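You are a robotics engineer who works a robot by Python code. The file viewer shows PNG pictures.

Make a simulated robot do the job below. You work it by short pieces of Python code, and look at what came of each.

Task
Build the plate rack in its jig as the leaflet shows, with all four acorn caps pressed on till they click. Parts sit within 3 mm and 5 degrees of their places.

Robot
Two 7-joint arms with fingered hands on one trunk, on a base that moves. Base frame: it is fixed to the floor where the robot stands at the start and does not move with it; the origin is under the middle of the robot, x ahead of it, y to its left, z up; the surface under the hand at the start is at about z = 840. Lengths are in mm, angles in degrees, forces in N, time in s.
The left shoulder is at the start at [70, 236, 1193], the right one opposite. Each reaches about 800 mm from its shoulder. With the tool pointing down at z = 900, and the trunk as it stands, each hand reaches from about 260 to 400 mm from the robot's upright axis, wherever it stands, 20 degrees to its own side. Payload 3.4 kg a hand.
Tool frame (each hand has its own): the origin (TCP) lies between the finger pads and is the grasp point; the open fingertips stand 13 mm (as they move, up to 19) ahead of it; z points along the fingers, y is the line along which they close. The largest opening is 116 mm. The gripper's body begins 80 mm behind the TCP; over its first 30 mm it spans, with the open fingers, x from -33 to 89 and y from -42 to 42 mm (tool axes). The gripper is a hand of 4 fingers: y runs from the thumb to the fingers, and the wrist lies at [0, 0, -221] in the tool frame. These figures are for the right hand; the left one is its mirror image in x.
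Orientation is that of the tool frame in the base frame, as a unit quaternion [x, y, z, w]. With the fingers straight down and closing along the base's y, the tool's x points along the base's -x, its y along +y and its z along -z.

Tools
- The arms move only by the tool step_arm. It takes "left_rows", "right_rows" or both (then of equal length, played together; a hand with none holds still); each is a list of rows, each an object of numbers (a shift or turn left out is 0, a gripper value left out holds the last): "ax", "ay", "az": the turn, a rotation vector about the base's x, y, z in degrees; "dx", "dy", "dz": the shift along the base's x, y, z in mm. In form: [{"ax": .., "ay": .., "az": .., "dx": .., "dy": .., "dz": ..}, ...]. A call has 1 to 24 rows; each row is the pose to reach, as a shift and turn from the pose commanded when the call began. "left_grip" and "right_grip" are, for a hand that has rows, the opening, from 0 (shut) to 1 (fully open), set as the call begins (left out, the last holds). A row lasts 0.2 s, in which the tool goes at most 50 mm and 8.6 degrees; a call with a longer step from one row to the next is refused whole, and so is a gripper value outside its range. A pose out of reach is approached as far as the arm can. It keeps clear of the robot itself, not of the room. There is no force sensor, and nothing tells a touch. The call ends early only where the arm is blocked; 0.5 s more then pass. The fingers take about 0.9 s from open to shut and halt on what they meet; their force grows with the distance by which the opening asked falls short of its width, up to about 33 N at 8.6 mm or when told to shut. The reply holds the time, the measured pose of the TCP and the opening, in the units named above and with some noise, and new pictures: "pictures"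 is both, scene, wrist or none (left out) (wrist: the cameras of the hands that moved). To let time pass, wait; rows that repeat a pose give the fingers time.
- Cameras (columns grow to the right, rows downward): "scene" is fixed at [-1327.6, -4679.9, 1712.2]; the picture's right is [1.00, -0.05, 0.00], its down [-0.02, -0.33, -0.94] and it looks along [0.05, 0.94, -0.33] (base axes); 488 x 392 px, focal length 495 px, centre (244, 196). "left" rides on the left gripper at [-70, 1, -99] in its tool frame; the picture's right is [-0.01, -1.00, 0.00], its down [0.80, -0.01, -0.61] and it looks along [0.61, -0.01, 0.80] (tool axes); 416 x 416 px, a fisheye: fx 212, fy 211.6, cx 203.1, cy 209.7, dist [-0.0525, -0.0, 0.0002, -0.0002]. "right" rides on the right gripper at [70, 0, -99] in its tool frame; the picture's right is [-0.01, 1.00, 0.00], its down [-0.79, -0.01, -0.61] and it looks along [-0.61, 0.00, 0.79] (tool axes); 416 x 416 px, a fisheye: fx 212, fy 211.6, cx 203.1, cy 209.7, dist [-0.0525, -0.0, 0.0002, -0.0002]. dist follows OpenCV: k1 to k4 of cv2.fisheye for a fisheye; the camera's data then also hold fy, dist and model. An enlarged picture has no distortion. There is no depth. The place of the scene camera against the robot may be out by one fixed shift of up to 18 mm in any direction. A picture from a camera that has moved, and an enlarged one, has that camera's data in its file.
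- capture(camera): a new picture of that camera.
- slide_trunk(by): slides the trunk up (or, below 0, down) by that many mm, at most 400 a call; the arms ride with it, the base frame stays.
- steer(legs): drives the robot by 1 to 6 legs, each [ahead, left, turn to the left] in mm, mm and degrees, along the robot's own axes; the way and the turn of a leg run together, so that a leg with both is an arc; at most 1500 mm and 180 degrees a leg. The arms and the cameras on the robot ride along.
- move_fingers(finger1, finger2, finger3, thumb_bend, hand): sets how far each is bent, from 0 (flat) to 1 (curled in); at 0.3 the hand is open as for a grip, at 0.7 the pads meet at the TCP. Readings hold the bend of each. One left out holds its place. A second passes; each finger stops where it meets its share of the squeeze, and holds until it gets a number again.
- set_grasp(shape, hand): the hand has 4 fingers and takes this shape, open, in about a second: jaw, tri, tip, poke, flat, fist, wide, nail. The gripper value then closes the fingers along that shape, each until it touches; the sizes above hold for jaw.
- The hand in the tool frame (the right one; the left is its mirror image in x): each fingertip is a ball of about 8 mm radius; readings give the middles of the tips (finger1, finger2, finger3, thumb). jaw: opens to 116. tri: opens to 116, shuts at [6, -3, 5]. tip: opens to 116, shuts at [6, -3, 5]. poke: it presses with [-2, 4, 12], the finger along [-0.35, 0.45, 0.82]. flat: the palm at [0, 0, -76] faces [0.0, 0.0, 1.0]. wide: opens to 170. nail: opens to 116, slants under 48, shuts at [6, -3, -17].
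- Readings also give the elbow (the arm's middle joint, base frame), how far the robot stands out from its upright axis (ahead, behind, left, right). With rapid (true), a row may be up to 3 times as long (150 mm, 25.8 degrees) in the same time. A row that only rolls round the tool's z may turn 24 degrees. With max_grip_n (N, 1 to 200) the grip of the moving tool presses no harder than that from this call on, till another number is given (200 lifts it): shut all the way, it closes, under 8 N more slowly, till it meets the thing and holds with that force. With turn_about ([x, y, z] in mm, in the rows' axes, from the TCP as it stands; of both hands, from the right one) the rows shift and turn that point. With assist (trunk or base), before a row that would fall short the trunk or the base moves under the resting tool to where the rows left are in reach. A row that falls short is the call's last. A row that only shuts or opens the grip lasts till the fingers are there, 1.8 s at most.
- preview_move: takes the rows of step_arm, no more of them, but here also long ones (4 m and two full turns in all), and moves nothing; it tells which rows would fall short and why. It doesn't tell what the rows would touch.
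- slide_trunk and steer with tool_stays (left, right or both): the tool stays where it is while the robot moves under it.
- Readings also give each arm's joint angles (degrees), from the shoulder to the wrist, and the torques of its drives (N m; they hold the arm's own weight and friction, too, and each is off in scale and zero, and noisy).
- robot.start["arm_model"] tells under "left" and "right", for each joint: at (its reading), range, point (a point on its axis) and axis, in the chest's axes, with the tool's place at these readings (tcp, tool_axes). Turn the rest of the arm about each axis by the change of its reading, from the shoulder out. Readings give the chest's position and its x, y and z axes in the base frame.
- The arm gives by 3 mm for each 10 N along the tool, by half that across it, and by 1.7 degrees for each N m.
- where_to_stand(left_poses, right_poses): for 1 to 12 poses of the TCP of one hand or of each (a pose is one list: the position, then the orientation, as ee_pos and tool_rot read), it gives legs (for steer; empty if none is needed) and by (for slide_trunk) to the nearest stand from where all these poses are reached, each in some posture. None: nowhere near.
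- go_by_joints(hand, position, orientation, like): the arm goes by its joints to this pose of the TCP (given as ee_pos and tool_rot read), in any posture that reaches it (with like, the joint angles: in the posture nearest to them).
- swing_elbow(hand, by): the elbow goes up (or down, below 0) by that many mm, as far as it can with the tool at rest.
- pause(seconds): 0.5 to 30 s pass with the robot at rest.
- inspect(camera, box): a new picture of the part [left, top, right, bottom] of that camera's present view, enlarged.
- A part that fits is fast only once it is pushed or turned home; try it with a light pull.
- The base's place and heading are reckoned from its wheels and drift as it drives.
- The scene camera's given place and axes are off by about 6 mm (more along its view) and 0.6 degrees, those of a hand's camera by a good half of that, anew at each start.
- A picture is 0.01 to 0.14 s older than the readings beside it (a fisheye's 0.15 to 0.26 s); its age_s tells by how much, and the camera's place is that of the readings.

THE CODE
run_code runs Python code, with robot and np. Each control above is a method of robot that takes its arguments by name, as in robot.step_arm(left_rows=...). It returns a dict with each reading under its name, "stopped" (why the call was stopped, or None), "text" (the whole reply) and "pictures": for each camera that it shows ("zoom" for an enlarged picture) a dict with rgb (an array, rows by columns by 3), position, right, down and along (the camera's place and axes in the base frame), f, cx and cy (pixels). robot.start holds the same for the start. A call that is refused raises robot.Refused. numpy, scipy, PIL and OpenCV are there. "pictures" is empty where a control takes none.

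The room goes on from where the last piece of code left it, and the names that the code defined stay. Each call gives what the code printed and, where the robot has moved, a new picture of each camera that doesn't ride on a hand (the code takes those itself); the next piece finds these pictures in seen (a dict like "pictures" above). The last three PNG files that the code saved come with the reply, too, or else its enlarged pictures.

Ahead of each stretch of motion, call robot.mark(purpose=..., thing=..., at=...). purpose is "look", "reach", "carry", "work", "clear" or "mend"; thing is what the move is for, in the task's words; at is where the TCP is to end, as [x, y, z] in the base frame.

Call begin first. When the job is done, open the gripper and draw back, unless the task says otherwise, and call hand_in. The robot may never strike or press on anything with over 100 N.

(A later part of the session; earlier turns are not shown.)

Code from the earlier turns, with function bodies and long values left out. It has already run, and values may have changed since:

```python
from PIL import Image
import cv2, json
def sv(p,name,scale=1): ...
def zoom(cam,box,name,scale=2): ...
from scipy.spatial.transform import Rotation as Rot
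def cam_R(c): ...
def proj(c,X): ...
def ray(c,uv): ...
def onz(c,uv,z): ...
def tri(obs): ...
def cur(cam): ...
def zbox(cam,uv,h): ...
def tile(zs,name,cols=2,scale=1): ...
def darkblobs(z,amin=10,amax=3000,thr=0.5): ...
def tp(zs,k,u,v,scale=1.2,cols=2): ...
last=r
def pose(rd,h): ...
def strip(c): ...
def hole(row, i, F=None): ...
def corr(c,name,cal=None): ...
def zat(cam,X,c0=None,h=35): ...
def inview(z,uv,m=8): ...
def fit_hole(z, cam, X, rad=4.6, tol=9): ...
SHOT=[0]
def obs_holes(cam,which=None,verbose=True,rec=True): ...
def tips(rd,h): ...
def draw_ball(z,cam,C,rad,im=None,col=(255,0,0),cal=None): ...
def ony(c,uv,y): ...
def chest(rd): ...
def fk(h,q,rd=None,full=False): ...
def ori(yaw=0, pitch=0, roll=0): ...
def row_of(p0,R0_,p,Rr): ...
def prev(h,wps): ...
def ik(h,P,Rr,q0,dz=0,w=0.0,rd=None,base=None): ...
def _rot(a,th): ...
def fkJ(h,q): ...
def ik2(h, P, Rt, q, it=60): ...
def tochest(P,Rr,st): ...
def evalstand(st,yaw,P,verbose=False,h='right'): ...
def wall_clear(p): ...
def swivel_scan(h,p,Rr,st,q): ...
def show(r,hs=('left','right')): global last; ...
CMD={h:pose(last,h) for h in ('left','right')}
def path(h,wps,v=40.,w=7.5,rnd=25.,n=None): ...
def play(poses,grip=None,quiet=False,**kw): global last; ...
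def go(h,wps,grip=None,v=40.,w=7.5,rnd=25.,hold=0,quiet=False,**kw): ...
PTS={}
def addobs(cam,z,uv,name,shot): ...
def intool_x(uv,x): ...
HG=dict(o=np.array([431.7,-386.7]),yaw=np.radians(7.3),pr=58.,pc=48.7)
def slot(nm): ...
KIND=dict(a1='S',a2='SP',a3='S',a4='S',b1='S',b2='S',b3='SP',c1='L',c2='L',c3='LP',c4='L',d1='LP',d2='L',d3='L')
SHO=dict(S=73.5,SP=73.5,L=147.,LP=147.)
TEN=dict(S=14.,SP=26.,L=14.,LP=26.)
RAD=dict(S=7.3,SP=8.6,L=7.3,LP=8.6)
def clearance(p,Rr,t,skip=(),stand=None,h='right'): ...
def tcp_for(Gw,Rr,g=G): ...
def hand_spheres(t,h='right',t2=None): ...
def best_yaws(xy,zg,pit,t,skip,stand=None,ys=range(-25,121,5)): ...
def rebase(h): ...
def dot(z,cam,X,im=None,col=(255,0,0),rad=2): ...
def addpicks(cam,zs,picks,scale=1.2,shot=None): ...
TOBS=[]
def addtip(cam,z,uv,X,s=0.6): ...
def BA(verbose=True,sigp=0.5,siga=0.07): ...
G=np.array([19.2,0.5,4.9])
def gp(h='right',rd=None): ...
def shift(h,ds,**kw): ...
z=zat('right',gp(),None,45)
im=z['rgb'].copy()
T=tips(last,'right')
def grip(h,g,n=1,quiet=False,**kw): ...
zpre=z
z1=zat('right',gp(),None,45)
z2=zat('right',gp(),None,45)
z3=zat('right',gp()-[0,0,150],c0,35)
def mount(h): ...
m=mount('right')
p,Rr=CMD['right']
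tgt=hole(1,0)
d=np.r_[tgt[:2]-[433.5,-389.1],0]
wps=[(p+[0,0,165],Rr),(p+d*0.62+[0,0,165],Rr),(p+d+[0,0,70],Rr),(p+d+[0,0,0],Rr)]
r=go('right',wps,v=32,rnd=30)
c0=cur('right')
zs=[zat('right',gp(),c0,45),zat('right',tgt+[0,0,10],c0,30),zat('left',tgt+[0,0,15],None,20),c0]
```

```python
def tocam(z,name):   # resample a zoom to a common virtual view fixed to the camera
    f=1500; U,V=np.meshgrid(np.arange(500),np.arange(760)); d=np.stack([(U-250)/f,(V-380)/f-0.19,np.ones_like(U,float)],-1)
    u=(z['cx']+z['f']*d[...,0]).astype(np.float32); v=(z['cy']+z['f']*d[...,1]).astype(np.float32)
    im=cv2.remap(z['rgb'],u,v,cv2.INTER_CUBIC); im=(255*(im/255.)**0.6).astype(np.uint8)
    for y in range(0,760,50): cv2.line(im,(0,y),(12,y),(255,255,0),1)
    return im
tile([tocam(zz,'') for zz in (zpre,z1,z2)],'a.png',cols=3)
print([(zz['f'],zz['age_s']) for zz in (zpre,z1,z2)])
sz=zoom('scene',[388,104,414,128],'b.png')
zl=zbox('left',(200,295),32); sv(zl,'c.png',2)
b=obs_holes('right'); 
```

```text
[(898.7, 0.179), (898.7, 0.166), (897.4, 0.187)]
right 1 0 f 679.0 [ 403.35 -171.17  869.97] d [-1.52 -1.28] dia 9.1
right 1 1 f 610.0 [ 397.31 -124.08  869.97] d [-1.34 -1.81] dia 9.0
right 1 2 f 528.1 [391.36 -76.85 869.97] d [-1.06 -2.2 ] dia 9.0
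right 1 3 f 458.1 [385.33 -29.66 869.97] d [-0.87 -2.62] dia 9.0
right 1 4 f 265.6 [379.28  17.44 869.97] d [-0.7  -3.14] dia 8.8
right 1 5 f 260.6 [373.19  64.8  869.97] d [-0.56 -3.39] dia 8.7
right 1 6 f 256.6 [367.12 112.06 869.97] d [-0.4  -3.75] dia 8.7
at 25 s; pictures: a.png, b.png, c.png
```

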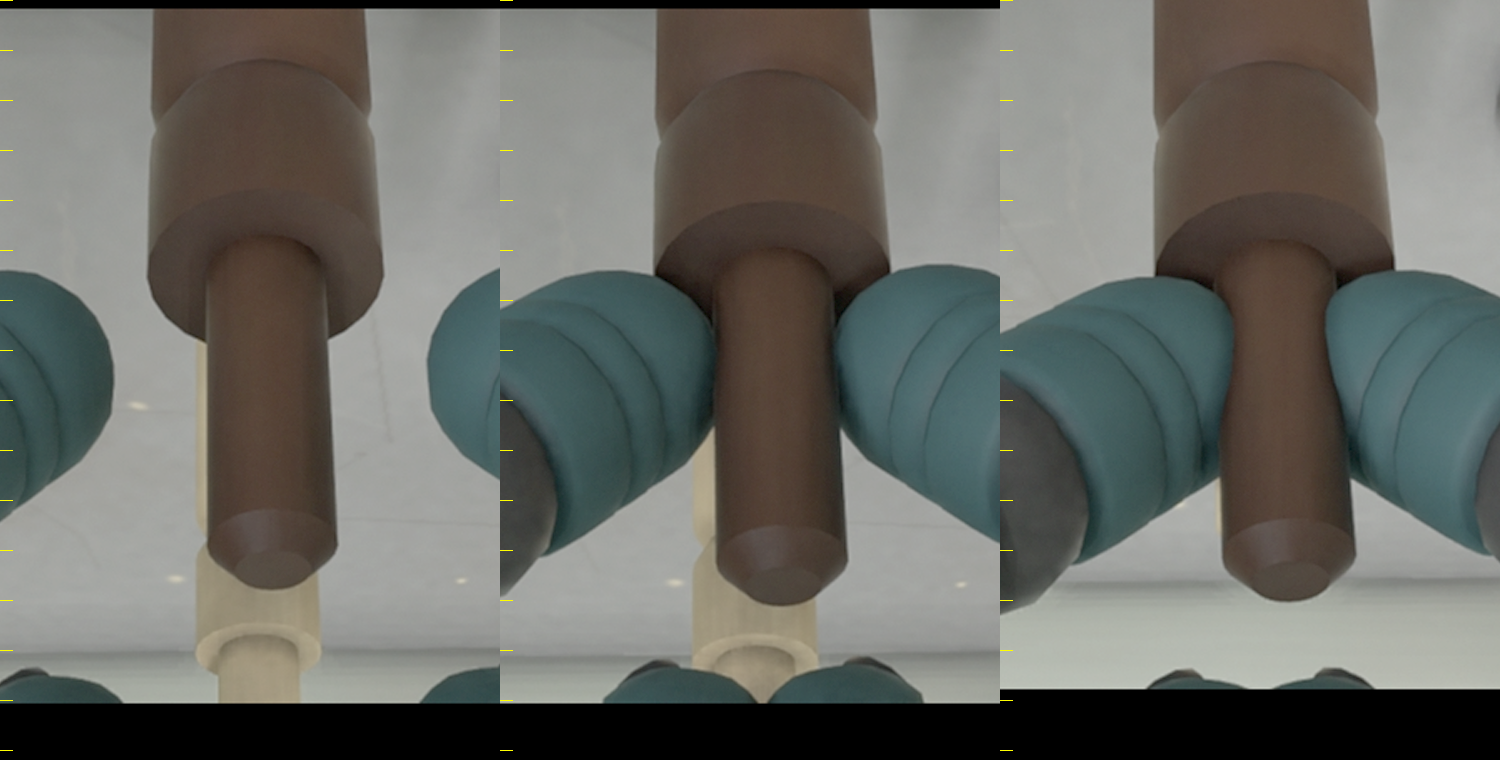

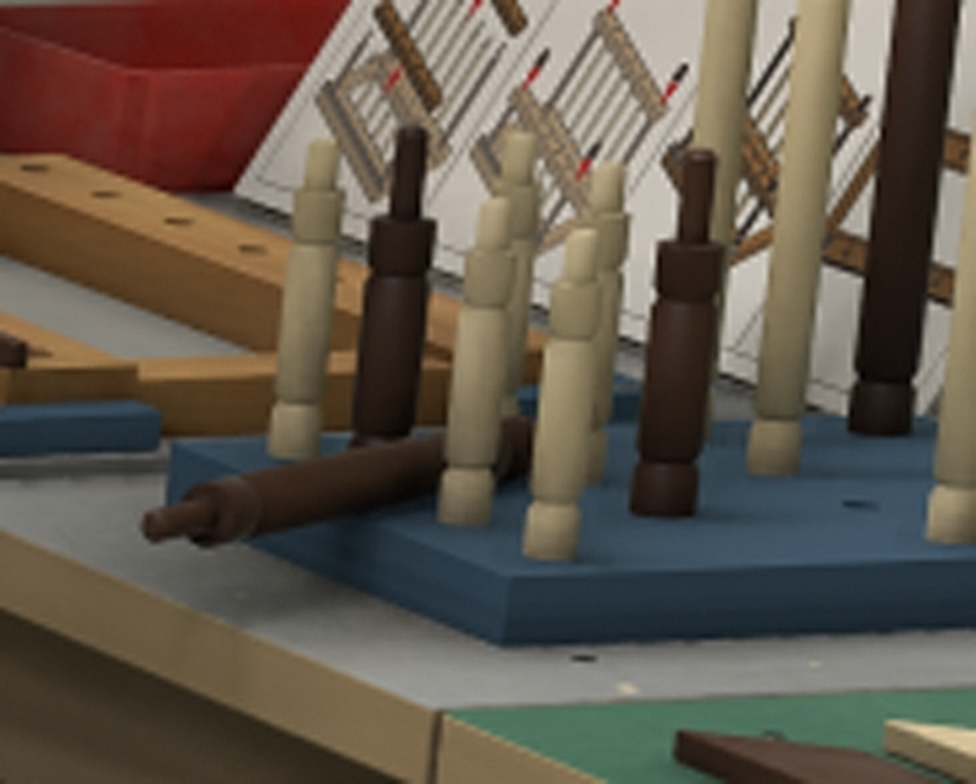

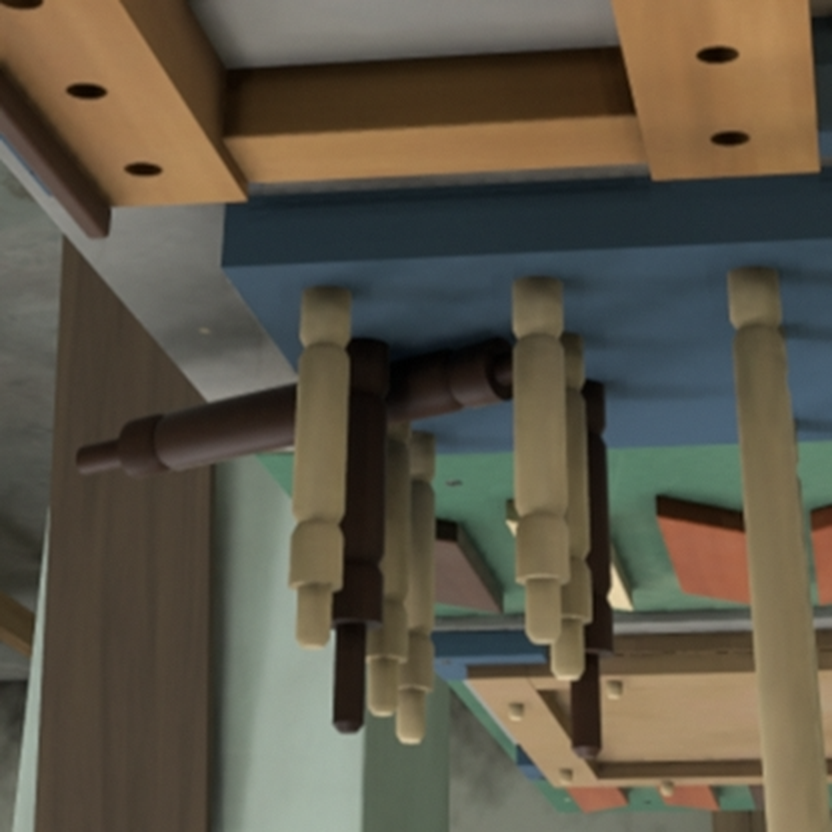

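```python
sh_h=SHOT[0]
def addpx(cam,z,picks,scale,shot=None):
    if shot is None: SHOT[0]+=1; shot=SHOT[0]
    for nm,(u,v) in picks: addobs(cam,z,(np.array([u,v])+.5)/scale-.5,('P',nm),shot)
    return shot
addpx('right',zpre,[('c3',(396,672))],2)
TOBS.clear()
res=BA(); print(PTS)
c0=cur('right')
zs=[zat('right',PTS[k],c0,30) for k in ('d2','d3','b2','b3')]
tile([dot(z,'right',np.array([PTS[k] for k in PTS if k!='c3']),rad=1) for z in zs],'a.png',scale=1.2)
```

```text
left rot [ 0.25 -0.05 -0.35] shift [ 1.78 -1.27  3.54] sd [0.06 0.11 0.11] [0.91 1.07 1.14]
right rot [0.19 0.12 0.45] shift [0.16 1.18 1.09] sd [0.14 0.11 0.11] [0.99 1.39 1.02]
frame [316.81 -35.84] yaw 7.51 p 47.96 w 139.93 z 869.88 sd [0.61 0.63 0.   0.07 0.22 1.43] epochs {1: array([ 0.95, -0.5 , -0.  ])}
n 107 rms mm 0.22 max 0.63 ('H', 1, 2) shot rms 0.43
{'a3': array([ 314.71, -404.51,  952.7 ]), 'a4': array([ 321.06, -453.54,  950.89]), 'b2': array([ 367.42, -347.27,  951.51]), 'b3': array([ 373.91, -396.26,  961.32]), 'c3': array([ 433.89, -388.18, 1036.26]), 'd2': array([ 488.14, -330.86, 1023.5 ]), 'd3': array([ 492.74, -380.55, 1025.49]), 'scr': array([ 317.09, -496.12,  848.44])}
at 25 s; pictures: a.png
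```

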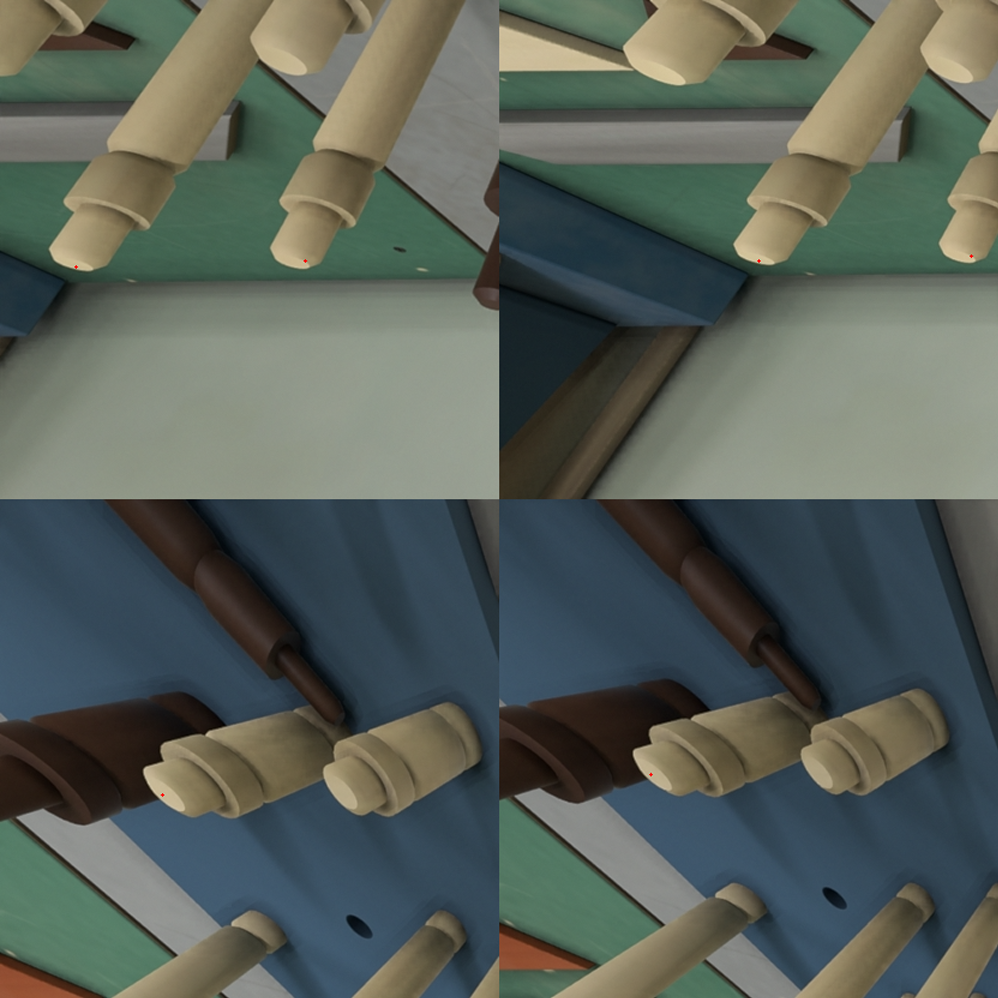

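```python
addpicks('right',zs,[('d3',(0,78,264)),('d2',(0,299,260)),('b2',(2,169,797)),('b1',(2,341,792))][:3],shot=sh_h)
res=BA()
cz=corr(zs[2],'right'); 
print('c3 hole',[onz(cz,(np.array([359,927])+.5)/1.2-.5-[0,416],z_) for z_ in (861,863,865)])
print('b1 top',onz(cz,(np.array([341,792])+.5)/1.2-.5-[0,416],951))
ZA=872.
for nm,uv in dict(lowsh=(283,657),lowtip=(341,722),groove=(217,567),body=(160,505)).items(): print(nm,onz(cz,(np.array(uv)+.5)/1.2-.5-[0,416],ZA))
cl=corr(zl,'left')
print('left: top tip',onz(cl,(78/2,462/2),ZA),'low shoulder',onz(cl,(503/2,370/2),ZA))
print(tri([(cl,(503/2,370/2)),(cz,(np.array([283,657])+.5)/1.2-.5-[0,416])]))
z=zbox('right',(85,45),45); sv(z,'a.png',2); zq=z
```

```text
left rot [ 0.25 -0.08 -0.32] shift [ 2.   -1.27  3.64] sd [0.06 0.1  0.1 ] [0.88 1.07 1.12]
right rot [0.19 0.07 0.46] shift [0.26 1.11 0.83] sd [0.14 0.1  0.11] [0.97 1.29 0.96]
frame [316.75 -35.91] yaw 7.46 p 47.96 w 139.93 z 869.81 sd [0.6  0.62 0.   0.07 0.22 1.41] epochs {1: array([ 0.98, -0.53, -0.  ])}
n 110 rms mm 0.23 max 0.62 ('P', 'b2') shot rms 0.43
c3 hole [array([ 432.67, -389.49,  861.  ]), array([ 431.79, -387.9 ,  863.  ]), array([ 430.9, -386.3,  865. ])]
b1 top [ 360.25 -297.31  951.  ]
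lowsh [ 350.27 -344.94  872.  ]
lowtip [ 361.78 -336.31  872.  ]
groove [ 336.56 -350.37  872.  ]
body [ 329.07 -356.83  872.  ]
left: top tip [ 207.88 -452.3   872.  ] low shoulder [ 350.61 -348.87  872.  ]
(array([ 350.37, -344.14,  873.28]), [0.27, 0.27])
at 25 s; pictures: a.png
```

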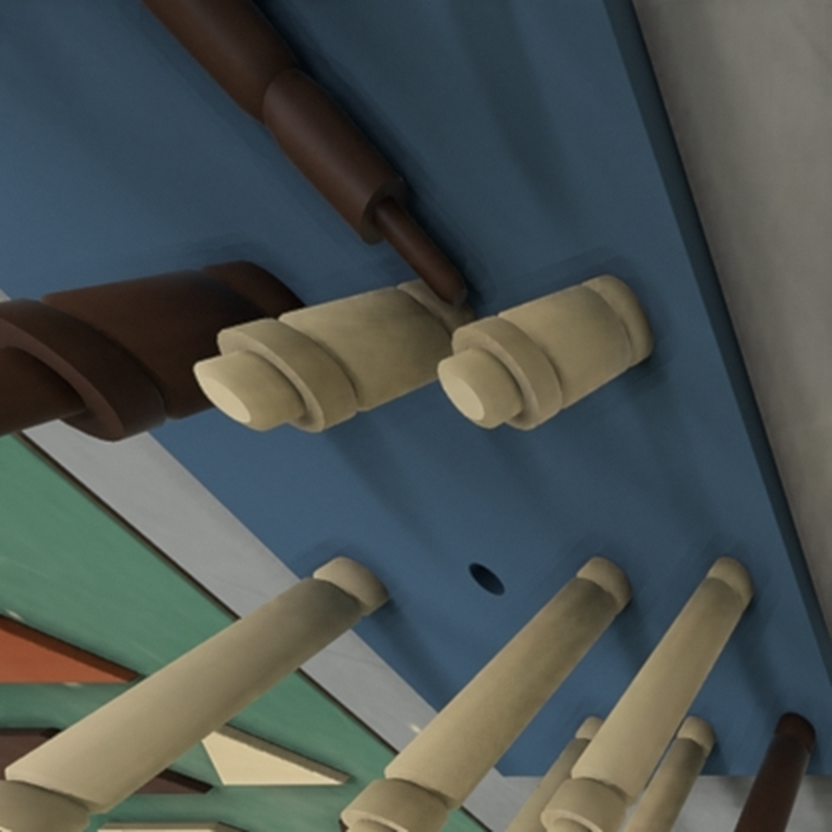

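```python
HG.update(o=np.array([433.2,-388.4]),pr=60.,pc=49.3,yaw=np.radians(7.45)); ZH=863.
for k in PTS:
    if k!='scr': print(k,PTS[k][:2]-slot(k),end='; ')
STAND={k:(slot(k),ZH,KIND[k]) for k in KIND if k!='c3'}
LS=np.array([350.4,-344.3,873.]); ang=36.; u=-np.array([np.cos(np.radians(ang)),np.sin(np.radians(ang)),0])
Pg=LS+119*u+[0,0,5]; print(Pg,[clearance(Pg+[0,0,dz],ori(ang),23) for dz in (0,20,40,80)])
Ri=ori(187.5,90); Pi=hole(1,0)+[0,0,119]-Ri.apply([0,0,5])
print(prev('right',[((300,-340,1030),ori(25,-8)),(Pg+[0,0,100],ori(ang)),(Pg,ori(ang)),(Pg+[0,0,130],ori(ang)),((270,-340,1070),ori(90,10)),((300,-260,1090),ori(150,35)),((370,-200,1080),ori(187.5,70)),(Pi+[0,0,50],Ri),(Pi,Ri)]))
robot.mark(purpose='mend',thing='fallen long post',at=Pg.round().tolist())
wps=[((300,-340,1035),ori(25,-8)),(Pg+[0,0,100],ori(ang)),(Pg+[0,0,35],ori(ang))]
print(min(clearance(p,Rr,23) for p,Rr in path('right',wps)))
r=go('right',wps,grip=0.27,v=38)
c0=cur('right'); zs=[c0,zat('right',LS+160*u,c0,40),zat('right',LS+110*u,c0,40),zat('right',LS+10*u,c0,40)]
tile([dot(z,'right',np.array([LS+s*u for s in (-14,0,100,138,147,173)]),rad=1) for z in zs],'a.png',scale=1.2)
```

```text
a3 [ 0.37 -0.58]; a4 [ 0.31 -0.91]; b2 [0.26 0.27]; b3 [ 0.28 -0.09]; c3 [0.8  0.21]; d2 [1.25 0.4 ]; d3 [0.29 0.03]; [ 254.13 -414.25  878.  ] [(5.8, 'a4'), (6.0, 'a4'), (9.9, 'a4'), (23.2, 'a3')]
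right hand would fall short: row 6, 7, 8, 9 (row 6: joint 4 at its end (1 is at the shoulder); short by 21.0 mm and 16.0 degrees; another posture of the arm reaches the last pose; with assist the robot looks for a place from which the rows are in reach)
right fingertips at the last pose, as now bent (base frame): [[406.0, -174.0, 1009.0], [407.0, -172.0, 971.0], [406.0, -163.0, 971.0], [404.0, -165.0, 1009.0]]
(8.6, 'a4')
t 27.8 stopped None
right [ 252.8 -413.8  910.9] ypr [36.25  0.33  0.47] w 31.7 q [8.0, 82.0, -49.0, 102.0, -110.0, 52.0, 77.0] elbow [27.2, -478.4, 1330.5]
  meas-cmd [-1.33  0.45 -2.1 ] [0.19 0.54 0.25]
at 28 s; pictures: scene, a.png
```

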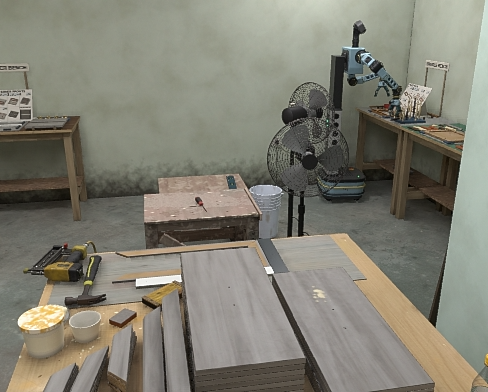

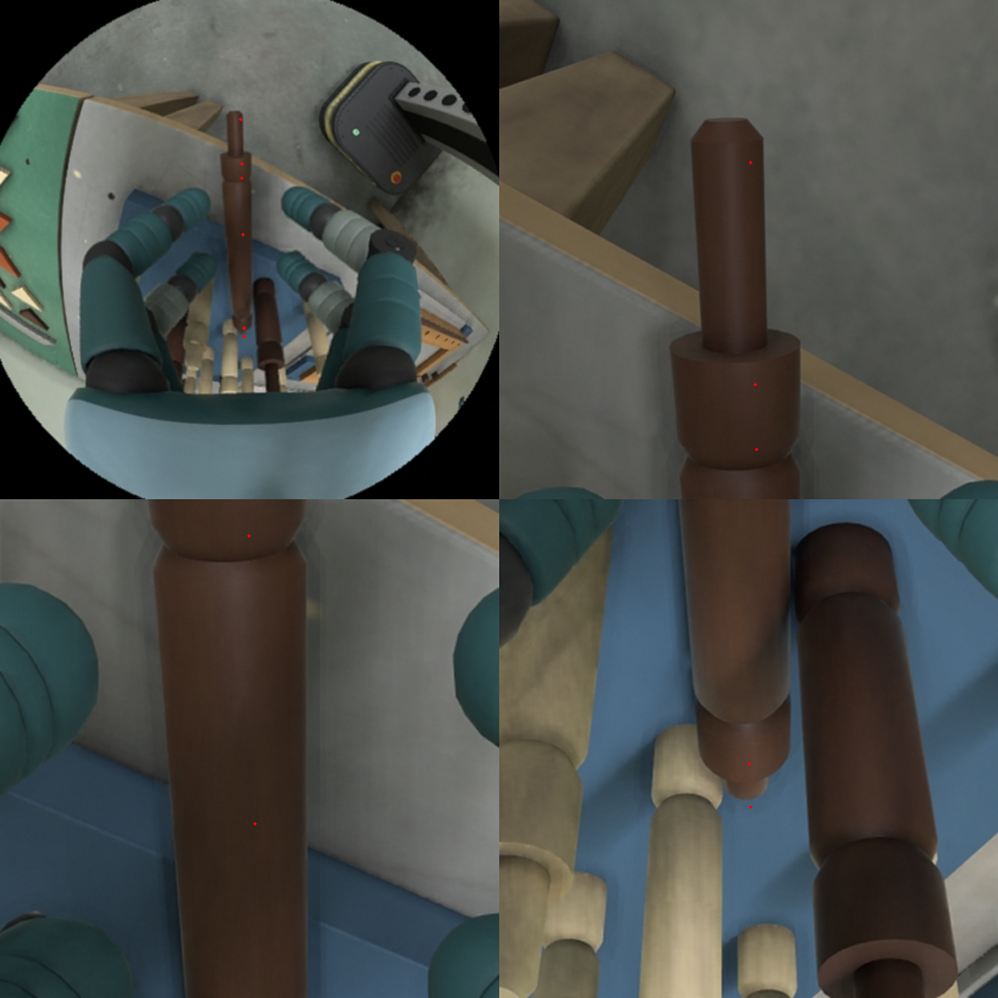

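```python
MLOG={'right':[],'left':[]}
def logm(h):
    m=mount(h)
    if not MLOG[h] or MLOG[h][-1][2]!=last['time_s']: MLOG[h].append((m[0],m[1],last['time_s']))
MNT={'right':np.array([70.,0,-99]),'left':np.array([-70.,1,-99])}
def fused(h):
    """tool pose from both noisy readings, and the shift that moves the camera's given place onto it"""
    logm(h); c=cur(h); p,Rr=pose(last,h); p2=np.array(c['position'])-Rr.apply(MNT[h]); pf=(p+p2)/2
    return pf,Rr,pf-p2
def camf(z,h):
    pf,Rr,dp=fused(h); d=corr(z,h); d['position']=d['position']+dp; return d
pf,Rr,dp=fused('right'); print(pf,dp)
zl2=zbox('left',(176,298),14); sv(zl2,'a.png',2)
cz=camf(zs[1],'right'); cl=camf(zl,'left')
f=lambda u,v,k: (np.array([u,v])+.5)/1.2-.5-[416*(k%2),416*(k//2)]
print('tip',tri([(cz,f(727,119,1)),(cl,(78/2,462/2))]))
print('shoulder',tri([(cz,f(735,347,1)),(cl,(128/2,448/2))]))
for z_ in (871,873): print(z_,onz(cz,f(727,119,1),z_),onz(cz,f(735,347,1),z_),onz(camf(zs[3],'right'),f(746,785,3),z_))
print('dia collar',np.linalg.norm(ray(cz,f(670,347,1))-ray(cz,f(801,347,1)))*np.linalg.norm(onz(cz,f(735,347,1),872)-cz['position']),'tenon',np.linalg.norm(ray(cz,f(692,145,1))-ray(cz,f(764,145,1)))*np.linalg.norm(onz(cz,f(728,145,1),872)-cz['position']))
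W=[(Pg,ori(ang)),(Pg+[-5,-8,120],ori(ang)),((290,-420,1075),ori(55)),((350,-380,1085),ori(120,3)),((395,-290,1095),ori(175,20)),((405,-200,1080),ori(187.5,60)),(Pi+[0,0,60],Ri),(Pi,Ri)]
print(prev('right',W))
```

```text
[ 252.45 -413.79  910.35] [ 0.35 -0.01  0.55]
tip (array([ 208.45, -450.54,  871.38]), [0.54, 0.54])
shoulder (array([ 228.34, -434.97,  871.23]), [1.55, 1.55])
871 [ 209.01 -450.63  871.  ] [ 229.94 -435.22  871.  ] [ 359.71 -338.66  871.  ]
873 [ 208.85 -450.69  873.  ] [ 229.48 -435.49  873.  ] [ 357.37 -340.33  873.  ]
dia collar 17.45398698816345 tenon 8.591918946958572
right hand would fall short: row 6, 7, 8 (row 6: joint 5 at its end (1 is at the shoulder); short by 30.0 mm and 17.0 degrees; another posture of the arm reaches the last pose; with assist the robot looks for a place from which the rows are in reach)
right fingertips at the last pose, as now bent (base frame): [[408.0, -193.0, 1009.0], [409.0, -193.0, 971.0], [402.0, -146.0, 971.0], [403.0, -146.0, 1009.0]]
at 28 s; pictures: scene, a.png
```

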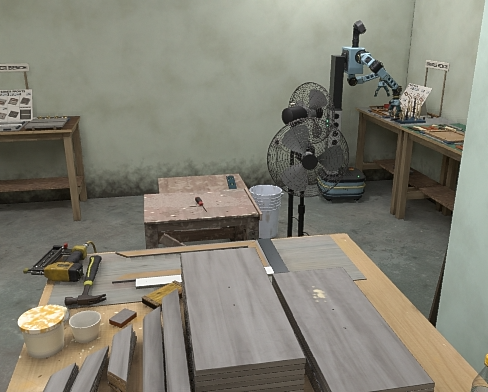

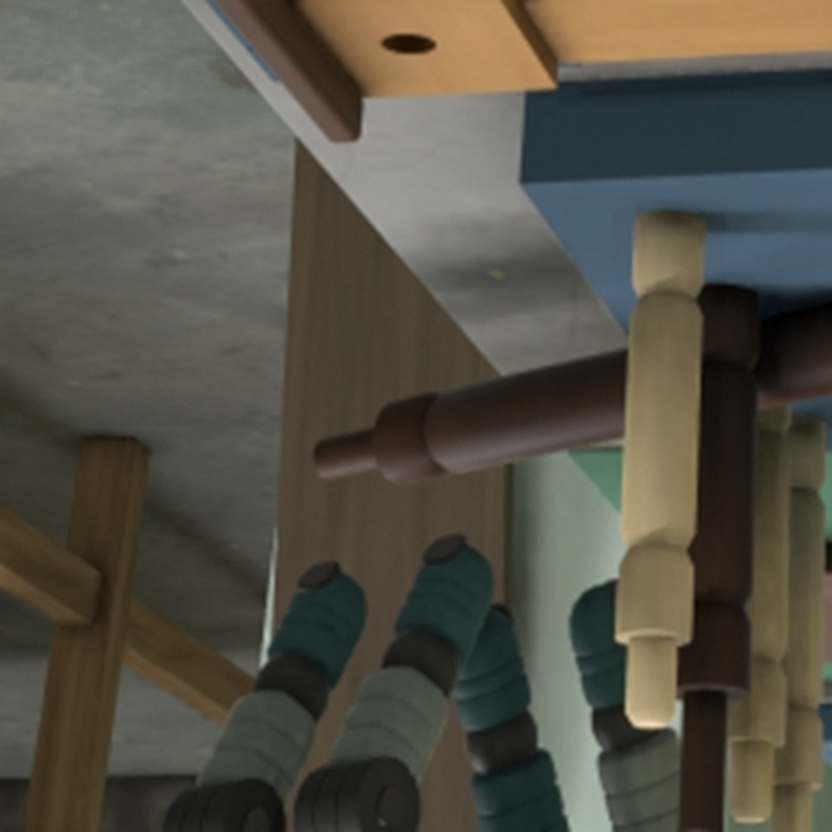

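```python
TS=np.array([229.7,-435.3,871.5]); LS=np.array([348.0,-347.6,871.7]); u=(TS-LS)/np.linalg.norm(TS-LS); ang=np.degrees(np.arctan2(-u[1],-u[0])); print(ang,np.linalg.norm(TS-LS))
Pg=LS+119*u+[0,0,4]
for i,yaws in ((0,(200,215)),(6,(225,240,255,277))):
  for yw in yaws:
    Ri=ori(yw,90); Pi=hole(1,i)+[0,0,119]-Ri.apply([0,0,5])
    for lag in (0,1):
        mid=Pi*0.5+np.array([395,-290,0])*0.5
        W=[(Pg,ori(ang)),(Pg+[-5,-8,120],ori(ang)),((290,-420,1075),ori(55)),((350,-380,1085),ori(125,3)),((395,-290,1095),ori(190,10)),((mid[0],mid[1],1090),ori(yw+25*lag,45)),(Pi+[0,0,60],Ri),(Pi,Ri)]
        print(i,yw,lag,prev('right',W).split('\n')[0][:200])
```

```text
36.55085613005067 147.26241883114648
0 200 0 every row is in reach
0 200 1 right hand would fall short: row 6, 7, 8 (row 6: joint 3, 7 at its end (1 is at the shoulder); short by 7.0 mm and 35.0 degrees; another posture of the arm reaches the last pose; with assist the robot
0 215 0 every row is in reach
0 215 1 right hand would fall short: row 6, 7, 8 (row 6: joint 3, 7 at its end (1 is at the shoulder); short by 4.0 mm and 20.0 degrees; another posture of the arm reaches the last pose; with assist the robot
6 225 0 right hand would fall short: row 6, 7 (row 6: joint 3, 7 at its end (1 is at the shoulder); short by 30.0 mm and 47.0 degrees; another posture of the arm reaches the last pose; with assist the robot l
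6 225 1 right hand would fall short: row 6 (row 6: joint 3, 7 at its end (1 is at the shoulder); short by 12.0 mm and 18.0 degrees; another posture of the arm reaches the last pose; with assist the robot look
6 240 0 right hand would fall short: row 6, 7 (row 6: joint 3, 7 at its end (1 is at the shoulder); short by 20.0 mm and 30.0 degrees; another posture of the arm reaches the last pose; with assist the robot l
6 240 1 right hand would fall short: row 6 (row 6: joint 3, 7 at its end (1 is at the shoulder); short by 2.0 mm and 3.0 degrees; another posture of the arm reaches the last pose; with assist the robot looks 
6 255 0 right hand would fall short: row 6 (row 6: joint 3, 7 at its end (1 is at the shoulder); short by 9.0 mm and 13.0 degrees; another posture of the arm reaches the last pose; with assist the robot looks
6 255 1 every row is in reach
6 277 0 every row is in reach
6 277 1 every row is in reach
at 28 s; pictures: scene
```

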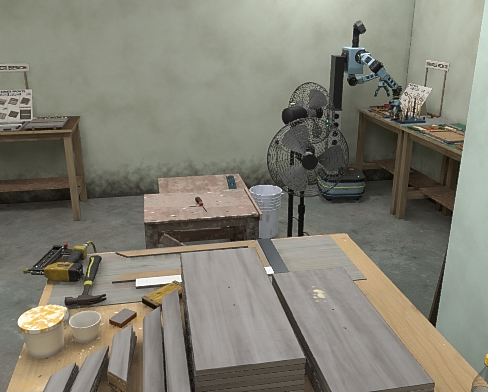

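```python
st=(-70,23.6,0,189)
for i,yw in ((0,200),(0,208),(6,277)):
    Ri=ori(yw,90); Pi=hole(1,i)+[0,0,119]-Ri.apply([0,0,5]); print(i,yw,'clear',clearance(Pi,Ri,25))
    for seed in ([40,60,-100,90,-100,-50,-60.],[40,60,-120,90,-150,50,-120.]):
        for q,m,el in swivel_scan('right',Pi,Ri,st,np.array(seed))[::7]: print('   ',np.round(q),round(m),el)
        print()
```

```text
0 200 clear (53.6, 'c1')
    [  65.   38. -147.   93.  -62.  -85. -117.] 0 [ 195.04 -368.54 1268.39]
    [  48.   50. -119.   93.  -78.  -70. -123.] 28 [ 134.62 -406.3  1242.31]
    [  25.   54.  -89.   93.  -91.  -57. -124.] 48 [  79.62 -415.82 1216.39]
    [   0.   49.  -56.   93. -108.  -43. -121.] 51 [  18.36 -402.29 1185.41]
    [ -14.   38.  -32.   93. -133.  -31. -109.] 31 [ -30.6  -367.62 1158.56]
    [ -20.   26.  -18.   93. -163.  -25.  -89.] 1 [ -60.24 -326.22 1140.51]

    [  64.   40. -144.   93.  -64.  -84. -118.] 3 [ 188.65 -374.33 1265.79]
    [  45.   51. -116.   93.  -79.  -69. -123.] 31 [ 128.49 -408.39 1239.51]
    [  23.   54.  -86.   93.  -92.  -56. -124.] 48 [  73.98 -415.66 1213.64]
    [   1.   49.  -57.   93. -108.  -43. -121.] 51 [  20.35 -403.17 1186.45]
    [ -15.   36.  -31.   93. -136.  -30. -108.] 28 [ -34.72 -363.2  1156.17]

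0 208 clear (37.5, 'a1')
    [  66.   41. -147.   90.  -73.  -79. -112.] 0 [ 187.22 -381.69 1274.17]
    [  48.   53. -118.   90.  -89.  -64. -115.] 29 [ 129.18 -414.82 1249.37]
    [  26.   56.  -88.   90. -103.  -52. -113.] 54 [  78.46 -422.49 1224.29]
    [   2.   51.  -55.   90. -123.  -40. -106.] 41 [  23.36 -410.04 1193.69]
    [ -12.   41.  -33.   90. -148.  -31.  -91.] 16 [ -19.08 -380.87 1166.98]

    [  65.   42. -146.   90.  -73.  -79. -112.] 1 [ 185.67 -383.01 1273.58]
    [  47.   53. -117.   90.  -89.  -64. -115.] 30 [ 127.77 -415.28 1248.72]
    [  25.   56.  -87.   90. -103.  -52. -113.] 54 [  77.21 -422.45 1223.63]
    [   1.   51.  -54.   90. -123.  -40. -106.] 41 [  22.13 -409.48 1192.96]
    [ -12.   41.  -32.   90. -149.  -31.  -90.] 15 [ -20.   -379.97 1166.36]

6 277 clear (99, None)
    [  52.    7. -111.   35. -162.  -69.  -49.] 2 [ 209.52 -217.23 1205.16]
    [  60.    0. -143.   35. -128.  -74.  -57.] 4 [ 225.22 -197.32 1226.1 ]
at 28 s; pictures: none, as the robot has not moved
```

```python
def goto_fix(h,P,Rr,pre=None,**kw):
    """move so that the fused pose becomes P,Rr (cancels the standing offset)"""
    pf,Rm,_=fused(h); p,Rc=CMD[h]; d=np.asarray(P,float)-pf; Rn=(Rr*Rm.inv())*Rc
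    w=[] if pre is None else [(p+np.r_[d[:2],d[2]*pre],Rn)]
    return go(h,w+[(p+d,Rn)],**kw)
r=goto_fix('right',Pg+ori(ang).apply([0,-0.5,0]),ori(ang),pre=0.3,v=14,rnd=6)
print(fused('right')[0],Pg,r['right_fingertips'])
c0=cur('right'); zl2=zbox('left',(176,298),14)
zs=[zat('right',LS+138*u,c0,45),zat('right',LS+100*u,c0,45),zl2,zbox('scene',(392,120),8)]
tile(zs,'a.png',scale=1.2)
```

```text
t 29.2 stopped None
right [ 253.7 -419.6  876.6] ypr [36.22 -0.11 -0.04] w 31.7 q [7.0, 76.0, -50.0, 95.0, -112.0, 50.0, 74.0] elbow [30.9, -471.1, 1301.9]
  meas-cmd [-0.67 -0.28 -1.59] [ 0.22  0.43 -0.08]
[ 253.23 -419.89  876.12] [ 252.4  -418.47  875.54] [[18.8, 22.7, 4.3], [-18.6, 23.1, 5.2], [-19.4, -24.2, 5.6], [19.2, -24.5, 4.8]]
at 29 s; pictures: scene, a.png
```

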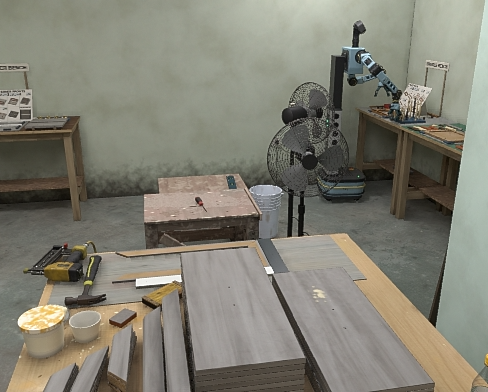

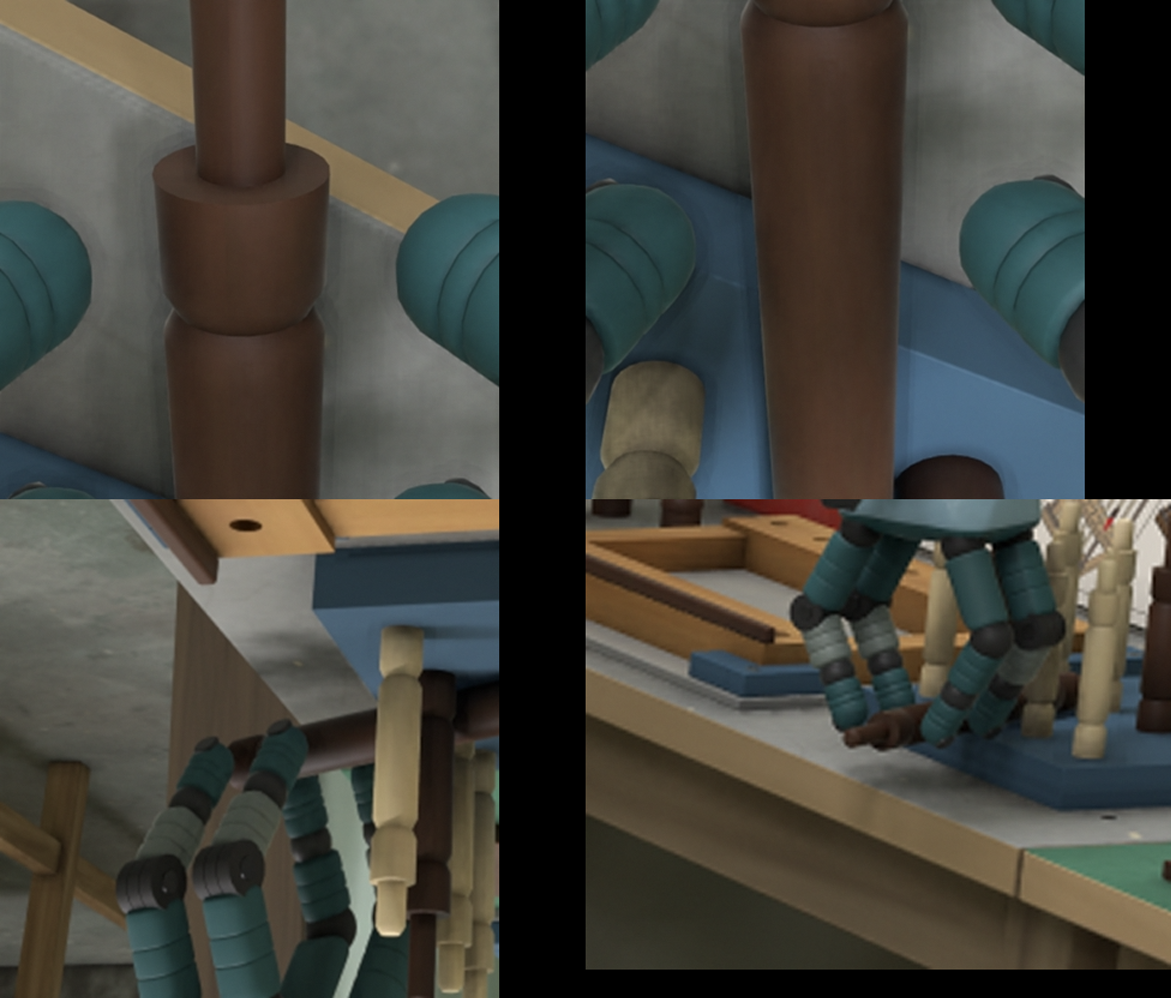

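```python
cz2=camf(zs[0],'right')
def dia(c,a,b,X): return np.linalg.norm(ray(c,a)-ray(c,b))*np.linalg.norm(X-c['position'])
g=lambda u,v:(np.array([u,v])+.5)/1.2-.5
for z_ in (866,869,872,875):
    X1=onz(cz,f(735,347,1),z_); X2=onz(cz2,g(241,173),z_)
    print(z_,X1,X2,'dia %.2f %.2f'%(dia(cz,f(670,347,1),f(801,347,1),X1),dia(cz2,g(152.5,173),g(329.5,173),X2)))
zsn=robot.inspect(camera='scene',box=[390,115,398,122])['pictures']['zoom']; sv(zsn,'a.png',2); print(zsn['f'])
zl3=zbox('left',(176,299),7); sv(zl3,'b.png',2)
```

```text
866 [ 231.1  -434.52  866.  ] [ 231.36 -434.49  866.  ] dia 18.21 18.45
869 [ 230.4  -434.94  869.  ] [ 230.43 -435.2   869.  ] dia 17.83 17.94
872 [ 229.71 -435.36  872.  ] [ 229.49 -435.91  872.  ] dia 17.45 17.43
875 [ 229.02 -435.77  875.  ] [ 228.56 -436.62  875.  ] dia 17.07 16.93
7923.8
at 29 s; pictures: a.png, b.png
```

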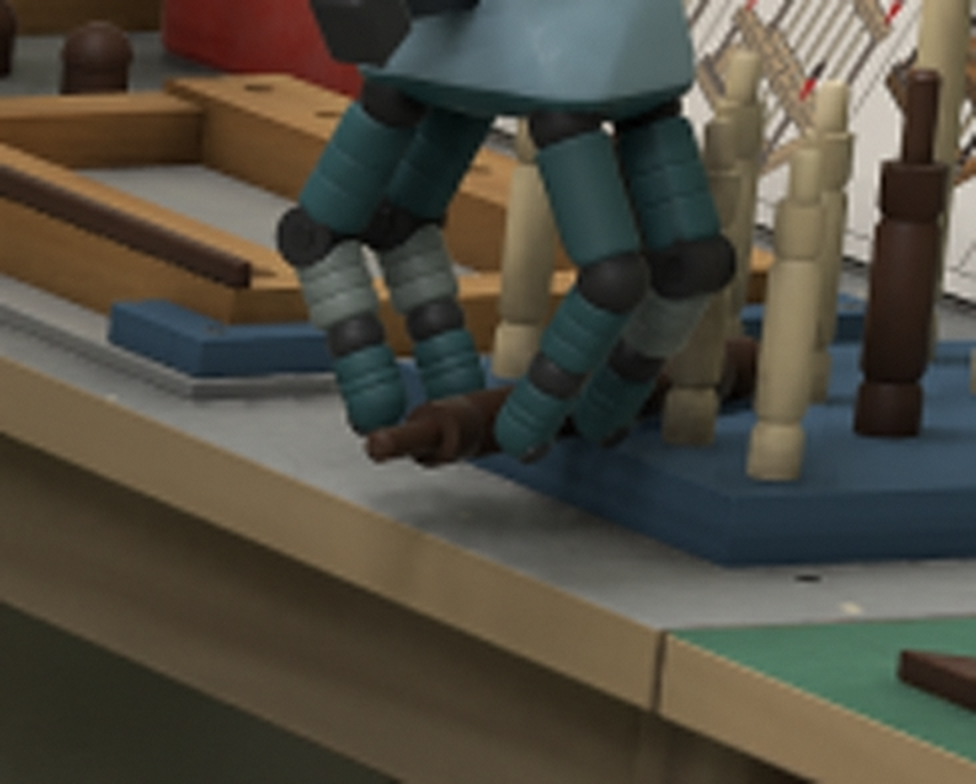

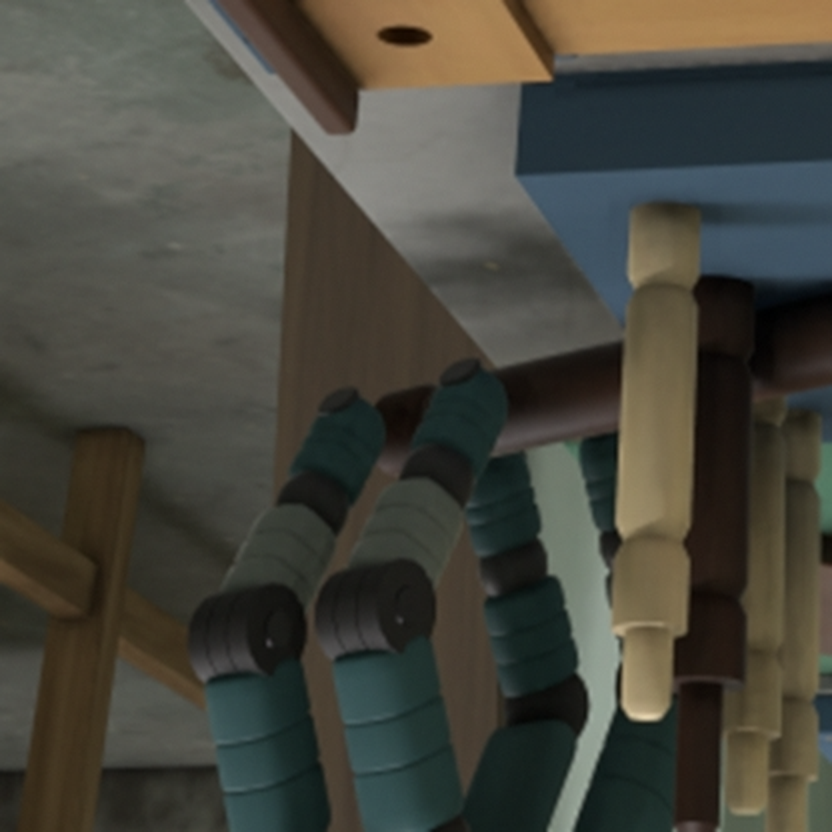

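```python
zopen=zs[0]; zopen2=zs[1]
r=shift('right',[[0,0,-2.7]],v=10,quiet=True)
r=grip('right',0.0,max_grip_n=4); print(r['right_fingertips'],r['right_bend'])
def shots(): 
    c0=cur('right'); return [zbox('right',(206,150),45),zbox('right',(206,225),45)]
A=shots()
r=shift('right',[[-3,-2.5,8],[-8,-9,25]],v=10,rnd=4); print(r['right_fingertips'],r['right_bend'])
B=shots()
tile(A+B,'a.png',scale=1.2)
zsn=robot.inspect(camera='scene',box=[388,111,400,123])['pictures']['zoom']; sv(zsn,'b.png',2)
```

```text
t 31.2 stopped None
right [ 253.6 -419.9  873.9] ypr [36.22 -0.11 -0.04] w 14.7 q [7.0, 76.0, -50.0, 95.0, -112.0, 50.0, 74.0] elbow [27.8, -472.1, 1300.7]
  meas-cmd [-0.77 -0.58 -1.59] [ 0.22  0.43 -0.08]
[[19.5, 15.7, 3.9], [-18.4, 16.4, 5.4], [-18.9, -14.0, 5.4], [18.8, -13.8, 4.0]] [0.65, 0.65, 0.66, 0.65]
t 32.6 stopped None
right [ 244.5 -429.5  898.6] ypr [36.11 -0.18 -0.18] w 14.8 q [6.0, 82.0, -50.0, 99.0, -109.0, 49.0, 74.0] elbow [21.7, -478.7, 1326.3]
  meas-cmd [-1.87 -1.18 -1.89] [ 0.14  0.29 -0.19]
[[19.5, 15.7, 3.9], [-18.4, 16.4, 5.4], [-18.9, -14.0, 5.4], [18.8, -13.8, 4.0]] [0.65, 0.65, 0.66, 0.65]
at 33 s; pictures: scene, a.png, b.png
```

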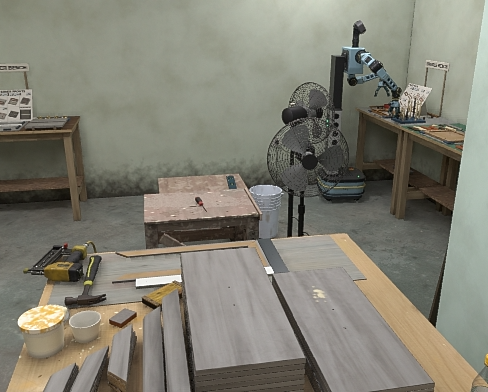

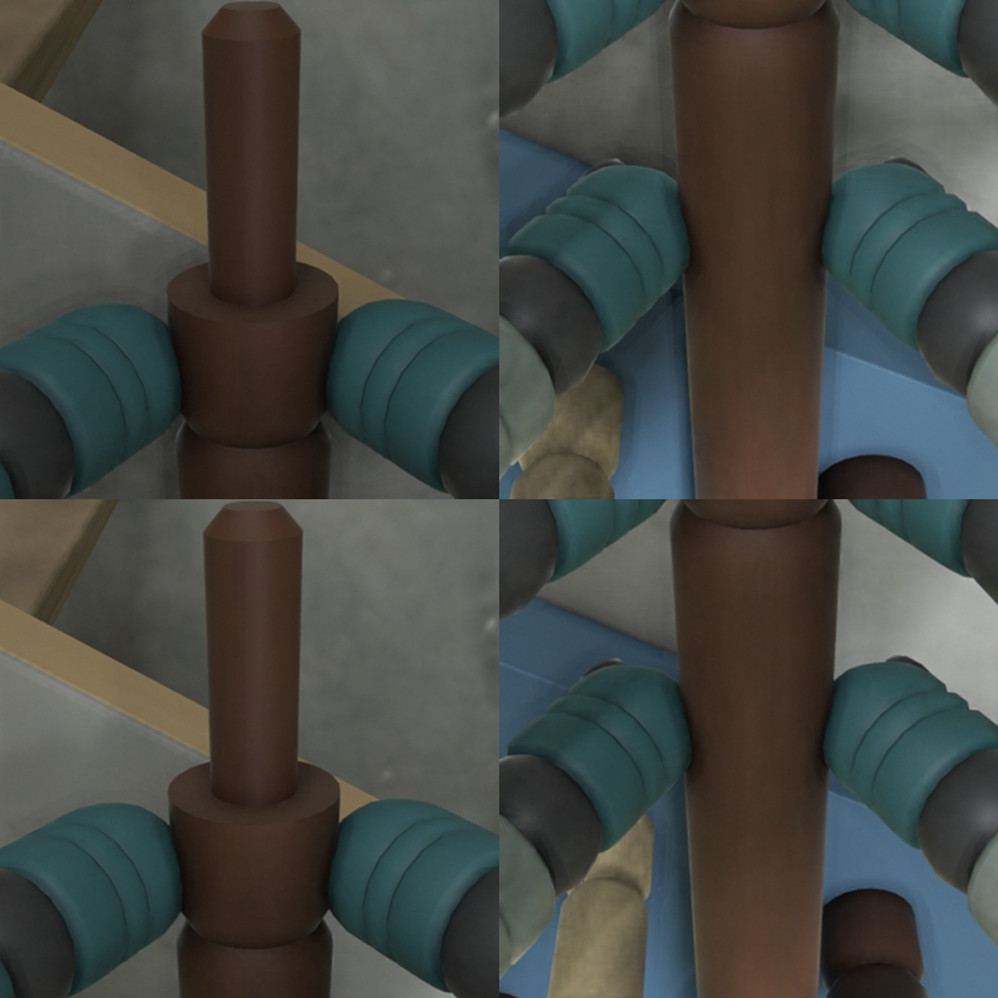

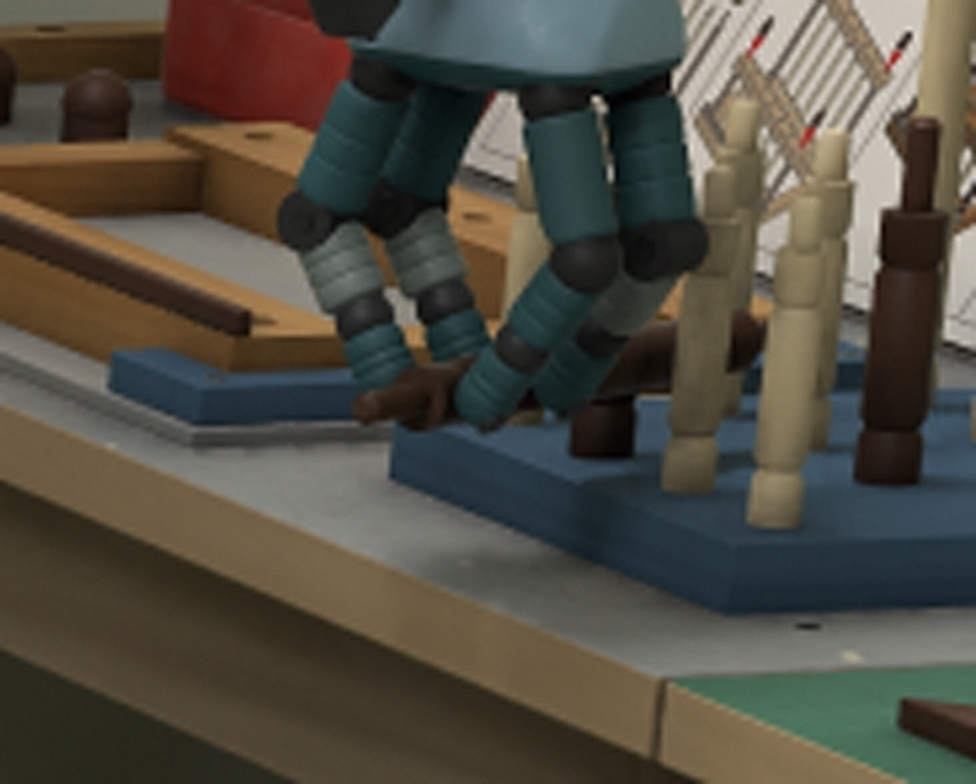

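```python
Ri=ori(205,90); Pi=hole(1,0)+[0,0,119]-Ri.apply([0,0,3])
p,Rr=CMD['right']
W1=[((246,-432,1030),ori(40)),((300,-420,1085),ori(75)),((350,-380,1090),ori(130,3))]
W2=[((395,-300,1095),ori(190,12)),((402,-225,1090),ori(205,45)),(Pi+[0,0,70],Ri),(Pi+[0,0,24],Ri)]
ps1=path('right',W1,v=45,w=8.2); sv_=CMD['right']; CMD['right']=W1[-1]; CMD['right']=(np.array(W1[-1][0],float),W1[-1][1]); ps2=path('right',W2,v=45,w=8.2); CMD['right']=sv_
print(len(ps1),len(ps2))
def post_clear(p,Rr):
    pts=p+Rr.apply(np.array([[x,0,3] for x in np.linspace(-133,54,30)])); best=99
    for k,(xy,z0,kd) in STAND.items():
        best=min(best,(np.hypot(np.maximum(np.linalg.norm(pts[:,:2]-xy,axis=1)-RAD[kd],0),np.maximum(pts[:,2]-(z0+SHO[kd]+TEN[kd]),0))-8.8).min())
    return round(best,1)
print([post_clear(*a) for a in ps1+ps2]); print([clearance(*a,16)[0] for a in ps1+ps2])
print(prev('right',(ps1+ps2)[1::2]+[(Pi,Ri)]))
```

```text
16 21
[np.float64(-1.4), np.float64(2.7), np.float64(31.5), np.float64(60.9), np.float64(67.9), np.float64(70.6), np.float64(78.3), np.float64(88.8), np.float64(98.3), 99, 99, 99, np.float64(88.1), np.float64(79.7), np.float64(75.4), np.float64(73.7), np.float64(72.9), np.float64(74.0), np.float64(70.5), np.float64(64.9), np.float64(62.9), np.float64(63.5), np.float64(64.7), np.float64(62.4), np.float64(60.5), np.float64(58.9), np.float64(58.1), np.float64(51.6), np.float64(48.0), np.float64(48.4), np.float64(52.2), np.float64(65.5), np.float64(83.2), np.float64(95.2), 99, 99, 99]
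[16.6, 37.1, 59.3, 81.3, 88.3, 97.8, 99, 99, 99, 99, 99, 98.8, 94.2, 89.2, 83.7, 81.2, 77.2, 70.6, 65.8, 63.6, 64.1, 63.5, 61.7, 62.0, 62.7, 55.9, 52.7, 53.7, 58.4, 60.2, 59.3, 54.3, 52.0, 53.0, 54.1, 51.8, 51.8]
every row is in reach
right fingertips at the last pose, as now bent (base frame): [[414.0, -183.0, 1009.0], [415.0, -182.0, 971.0], [402.0, -155.0, 971.0], [401.0, -155.0, 1009.0]]
at 33 s; pictures: scene
```

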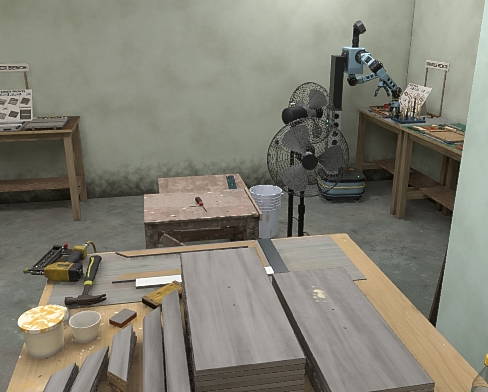

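```python
robot.mark(purpose='carry',thing='long dark post',at=Pi.round().tolist())
W1=[((247,-431.5,1020),ori(36.2)),((300,-420,1085),ori(75)),((350,-380,1090),ori(130,3))]
r=go('right',W1,v=45,w=8.2); print(r['right_fingertips'],r['right_bend'])
C=shots(); tile(B+C,'a.png',scale=1.2)
```

```text
t 36.4 stopped None
right [ 347.7 -380.7 1089.5] ypr [129.8    2.96   0.38] w 14.6 q [25.0, 78.0, -32.0, 109.0, -106.0, 88.0, -14.0] elbow [55.5, -477.6, 1328.4]
  meas-cmd [-2.3 -0.7 -0.5] [-0.22  0.32 -0.22]
[[19.5, 15.7, 3.9], [-18.4, 16.4, 5.4], [-18.9, -14.0, 5.4], [18.8, -13.8, 4.0]] [0.65, 0.65, 0.66, 0.65]
at 36 s; pictures: scene, a.png
```

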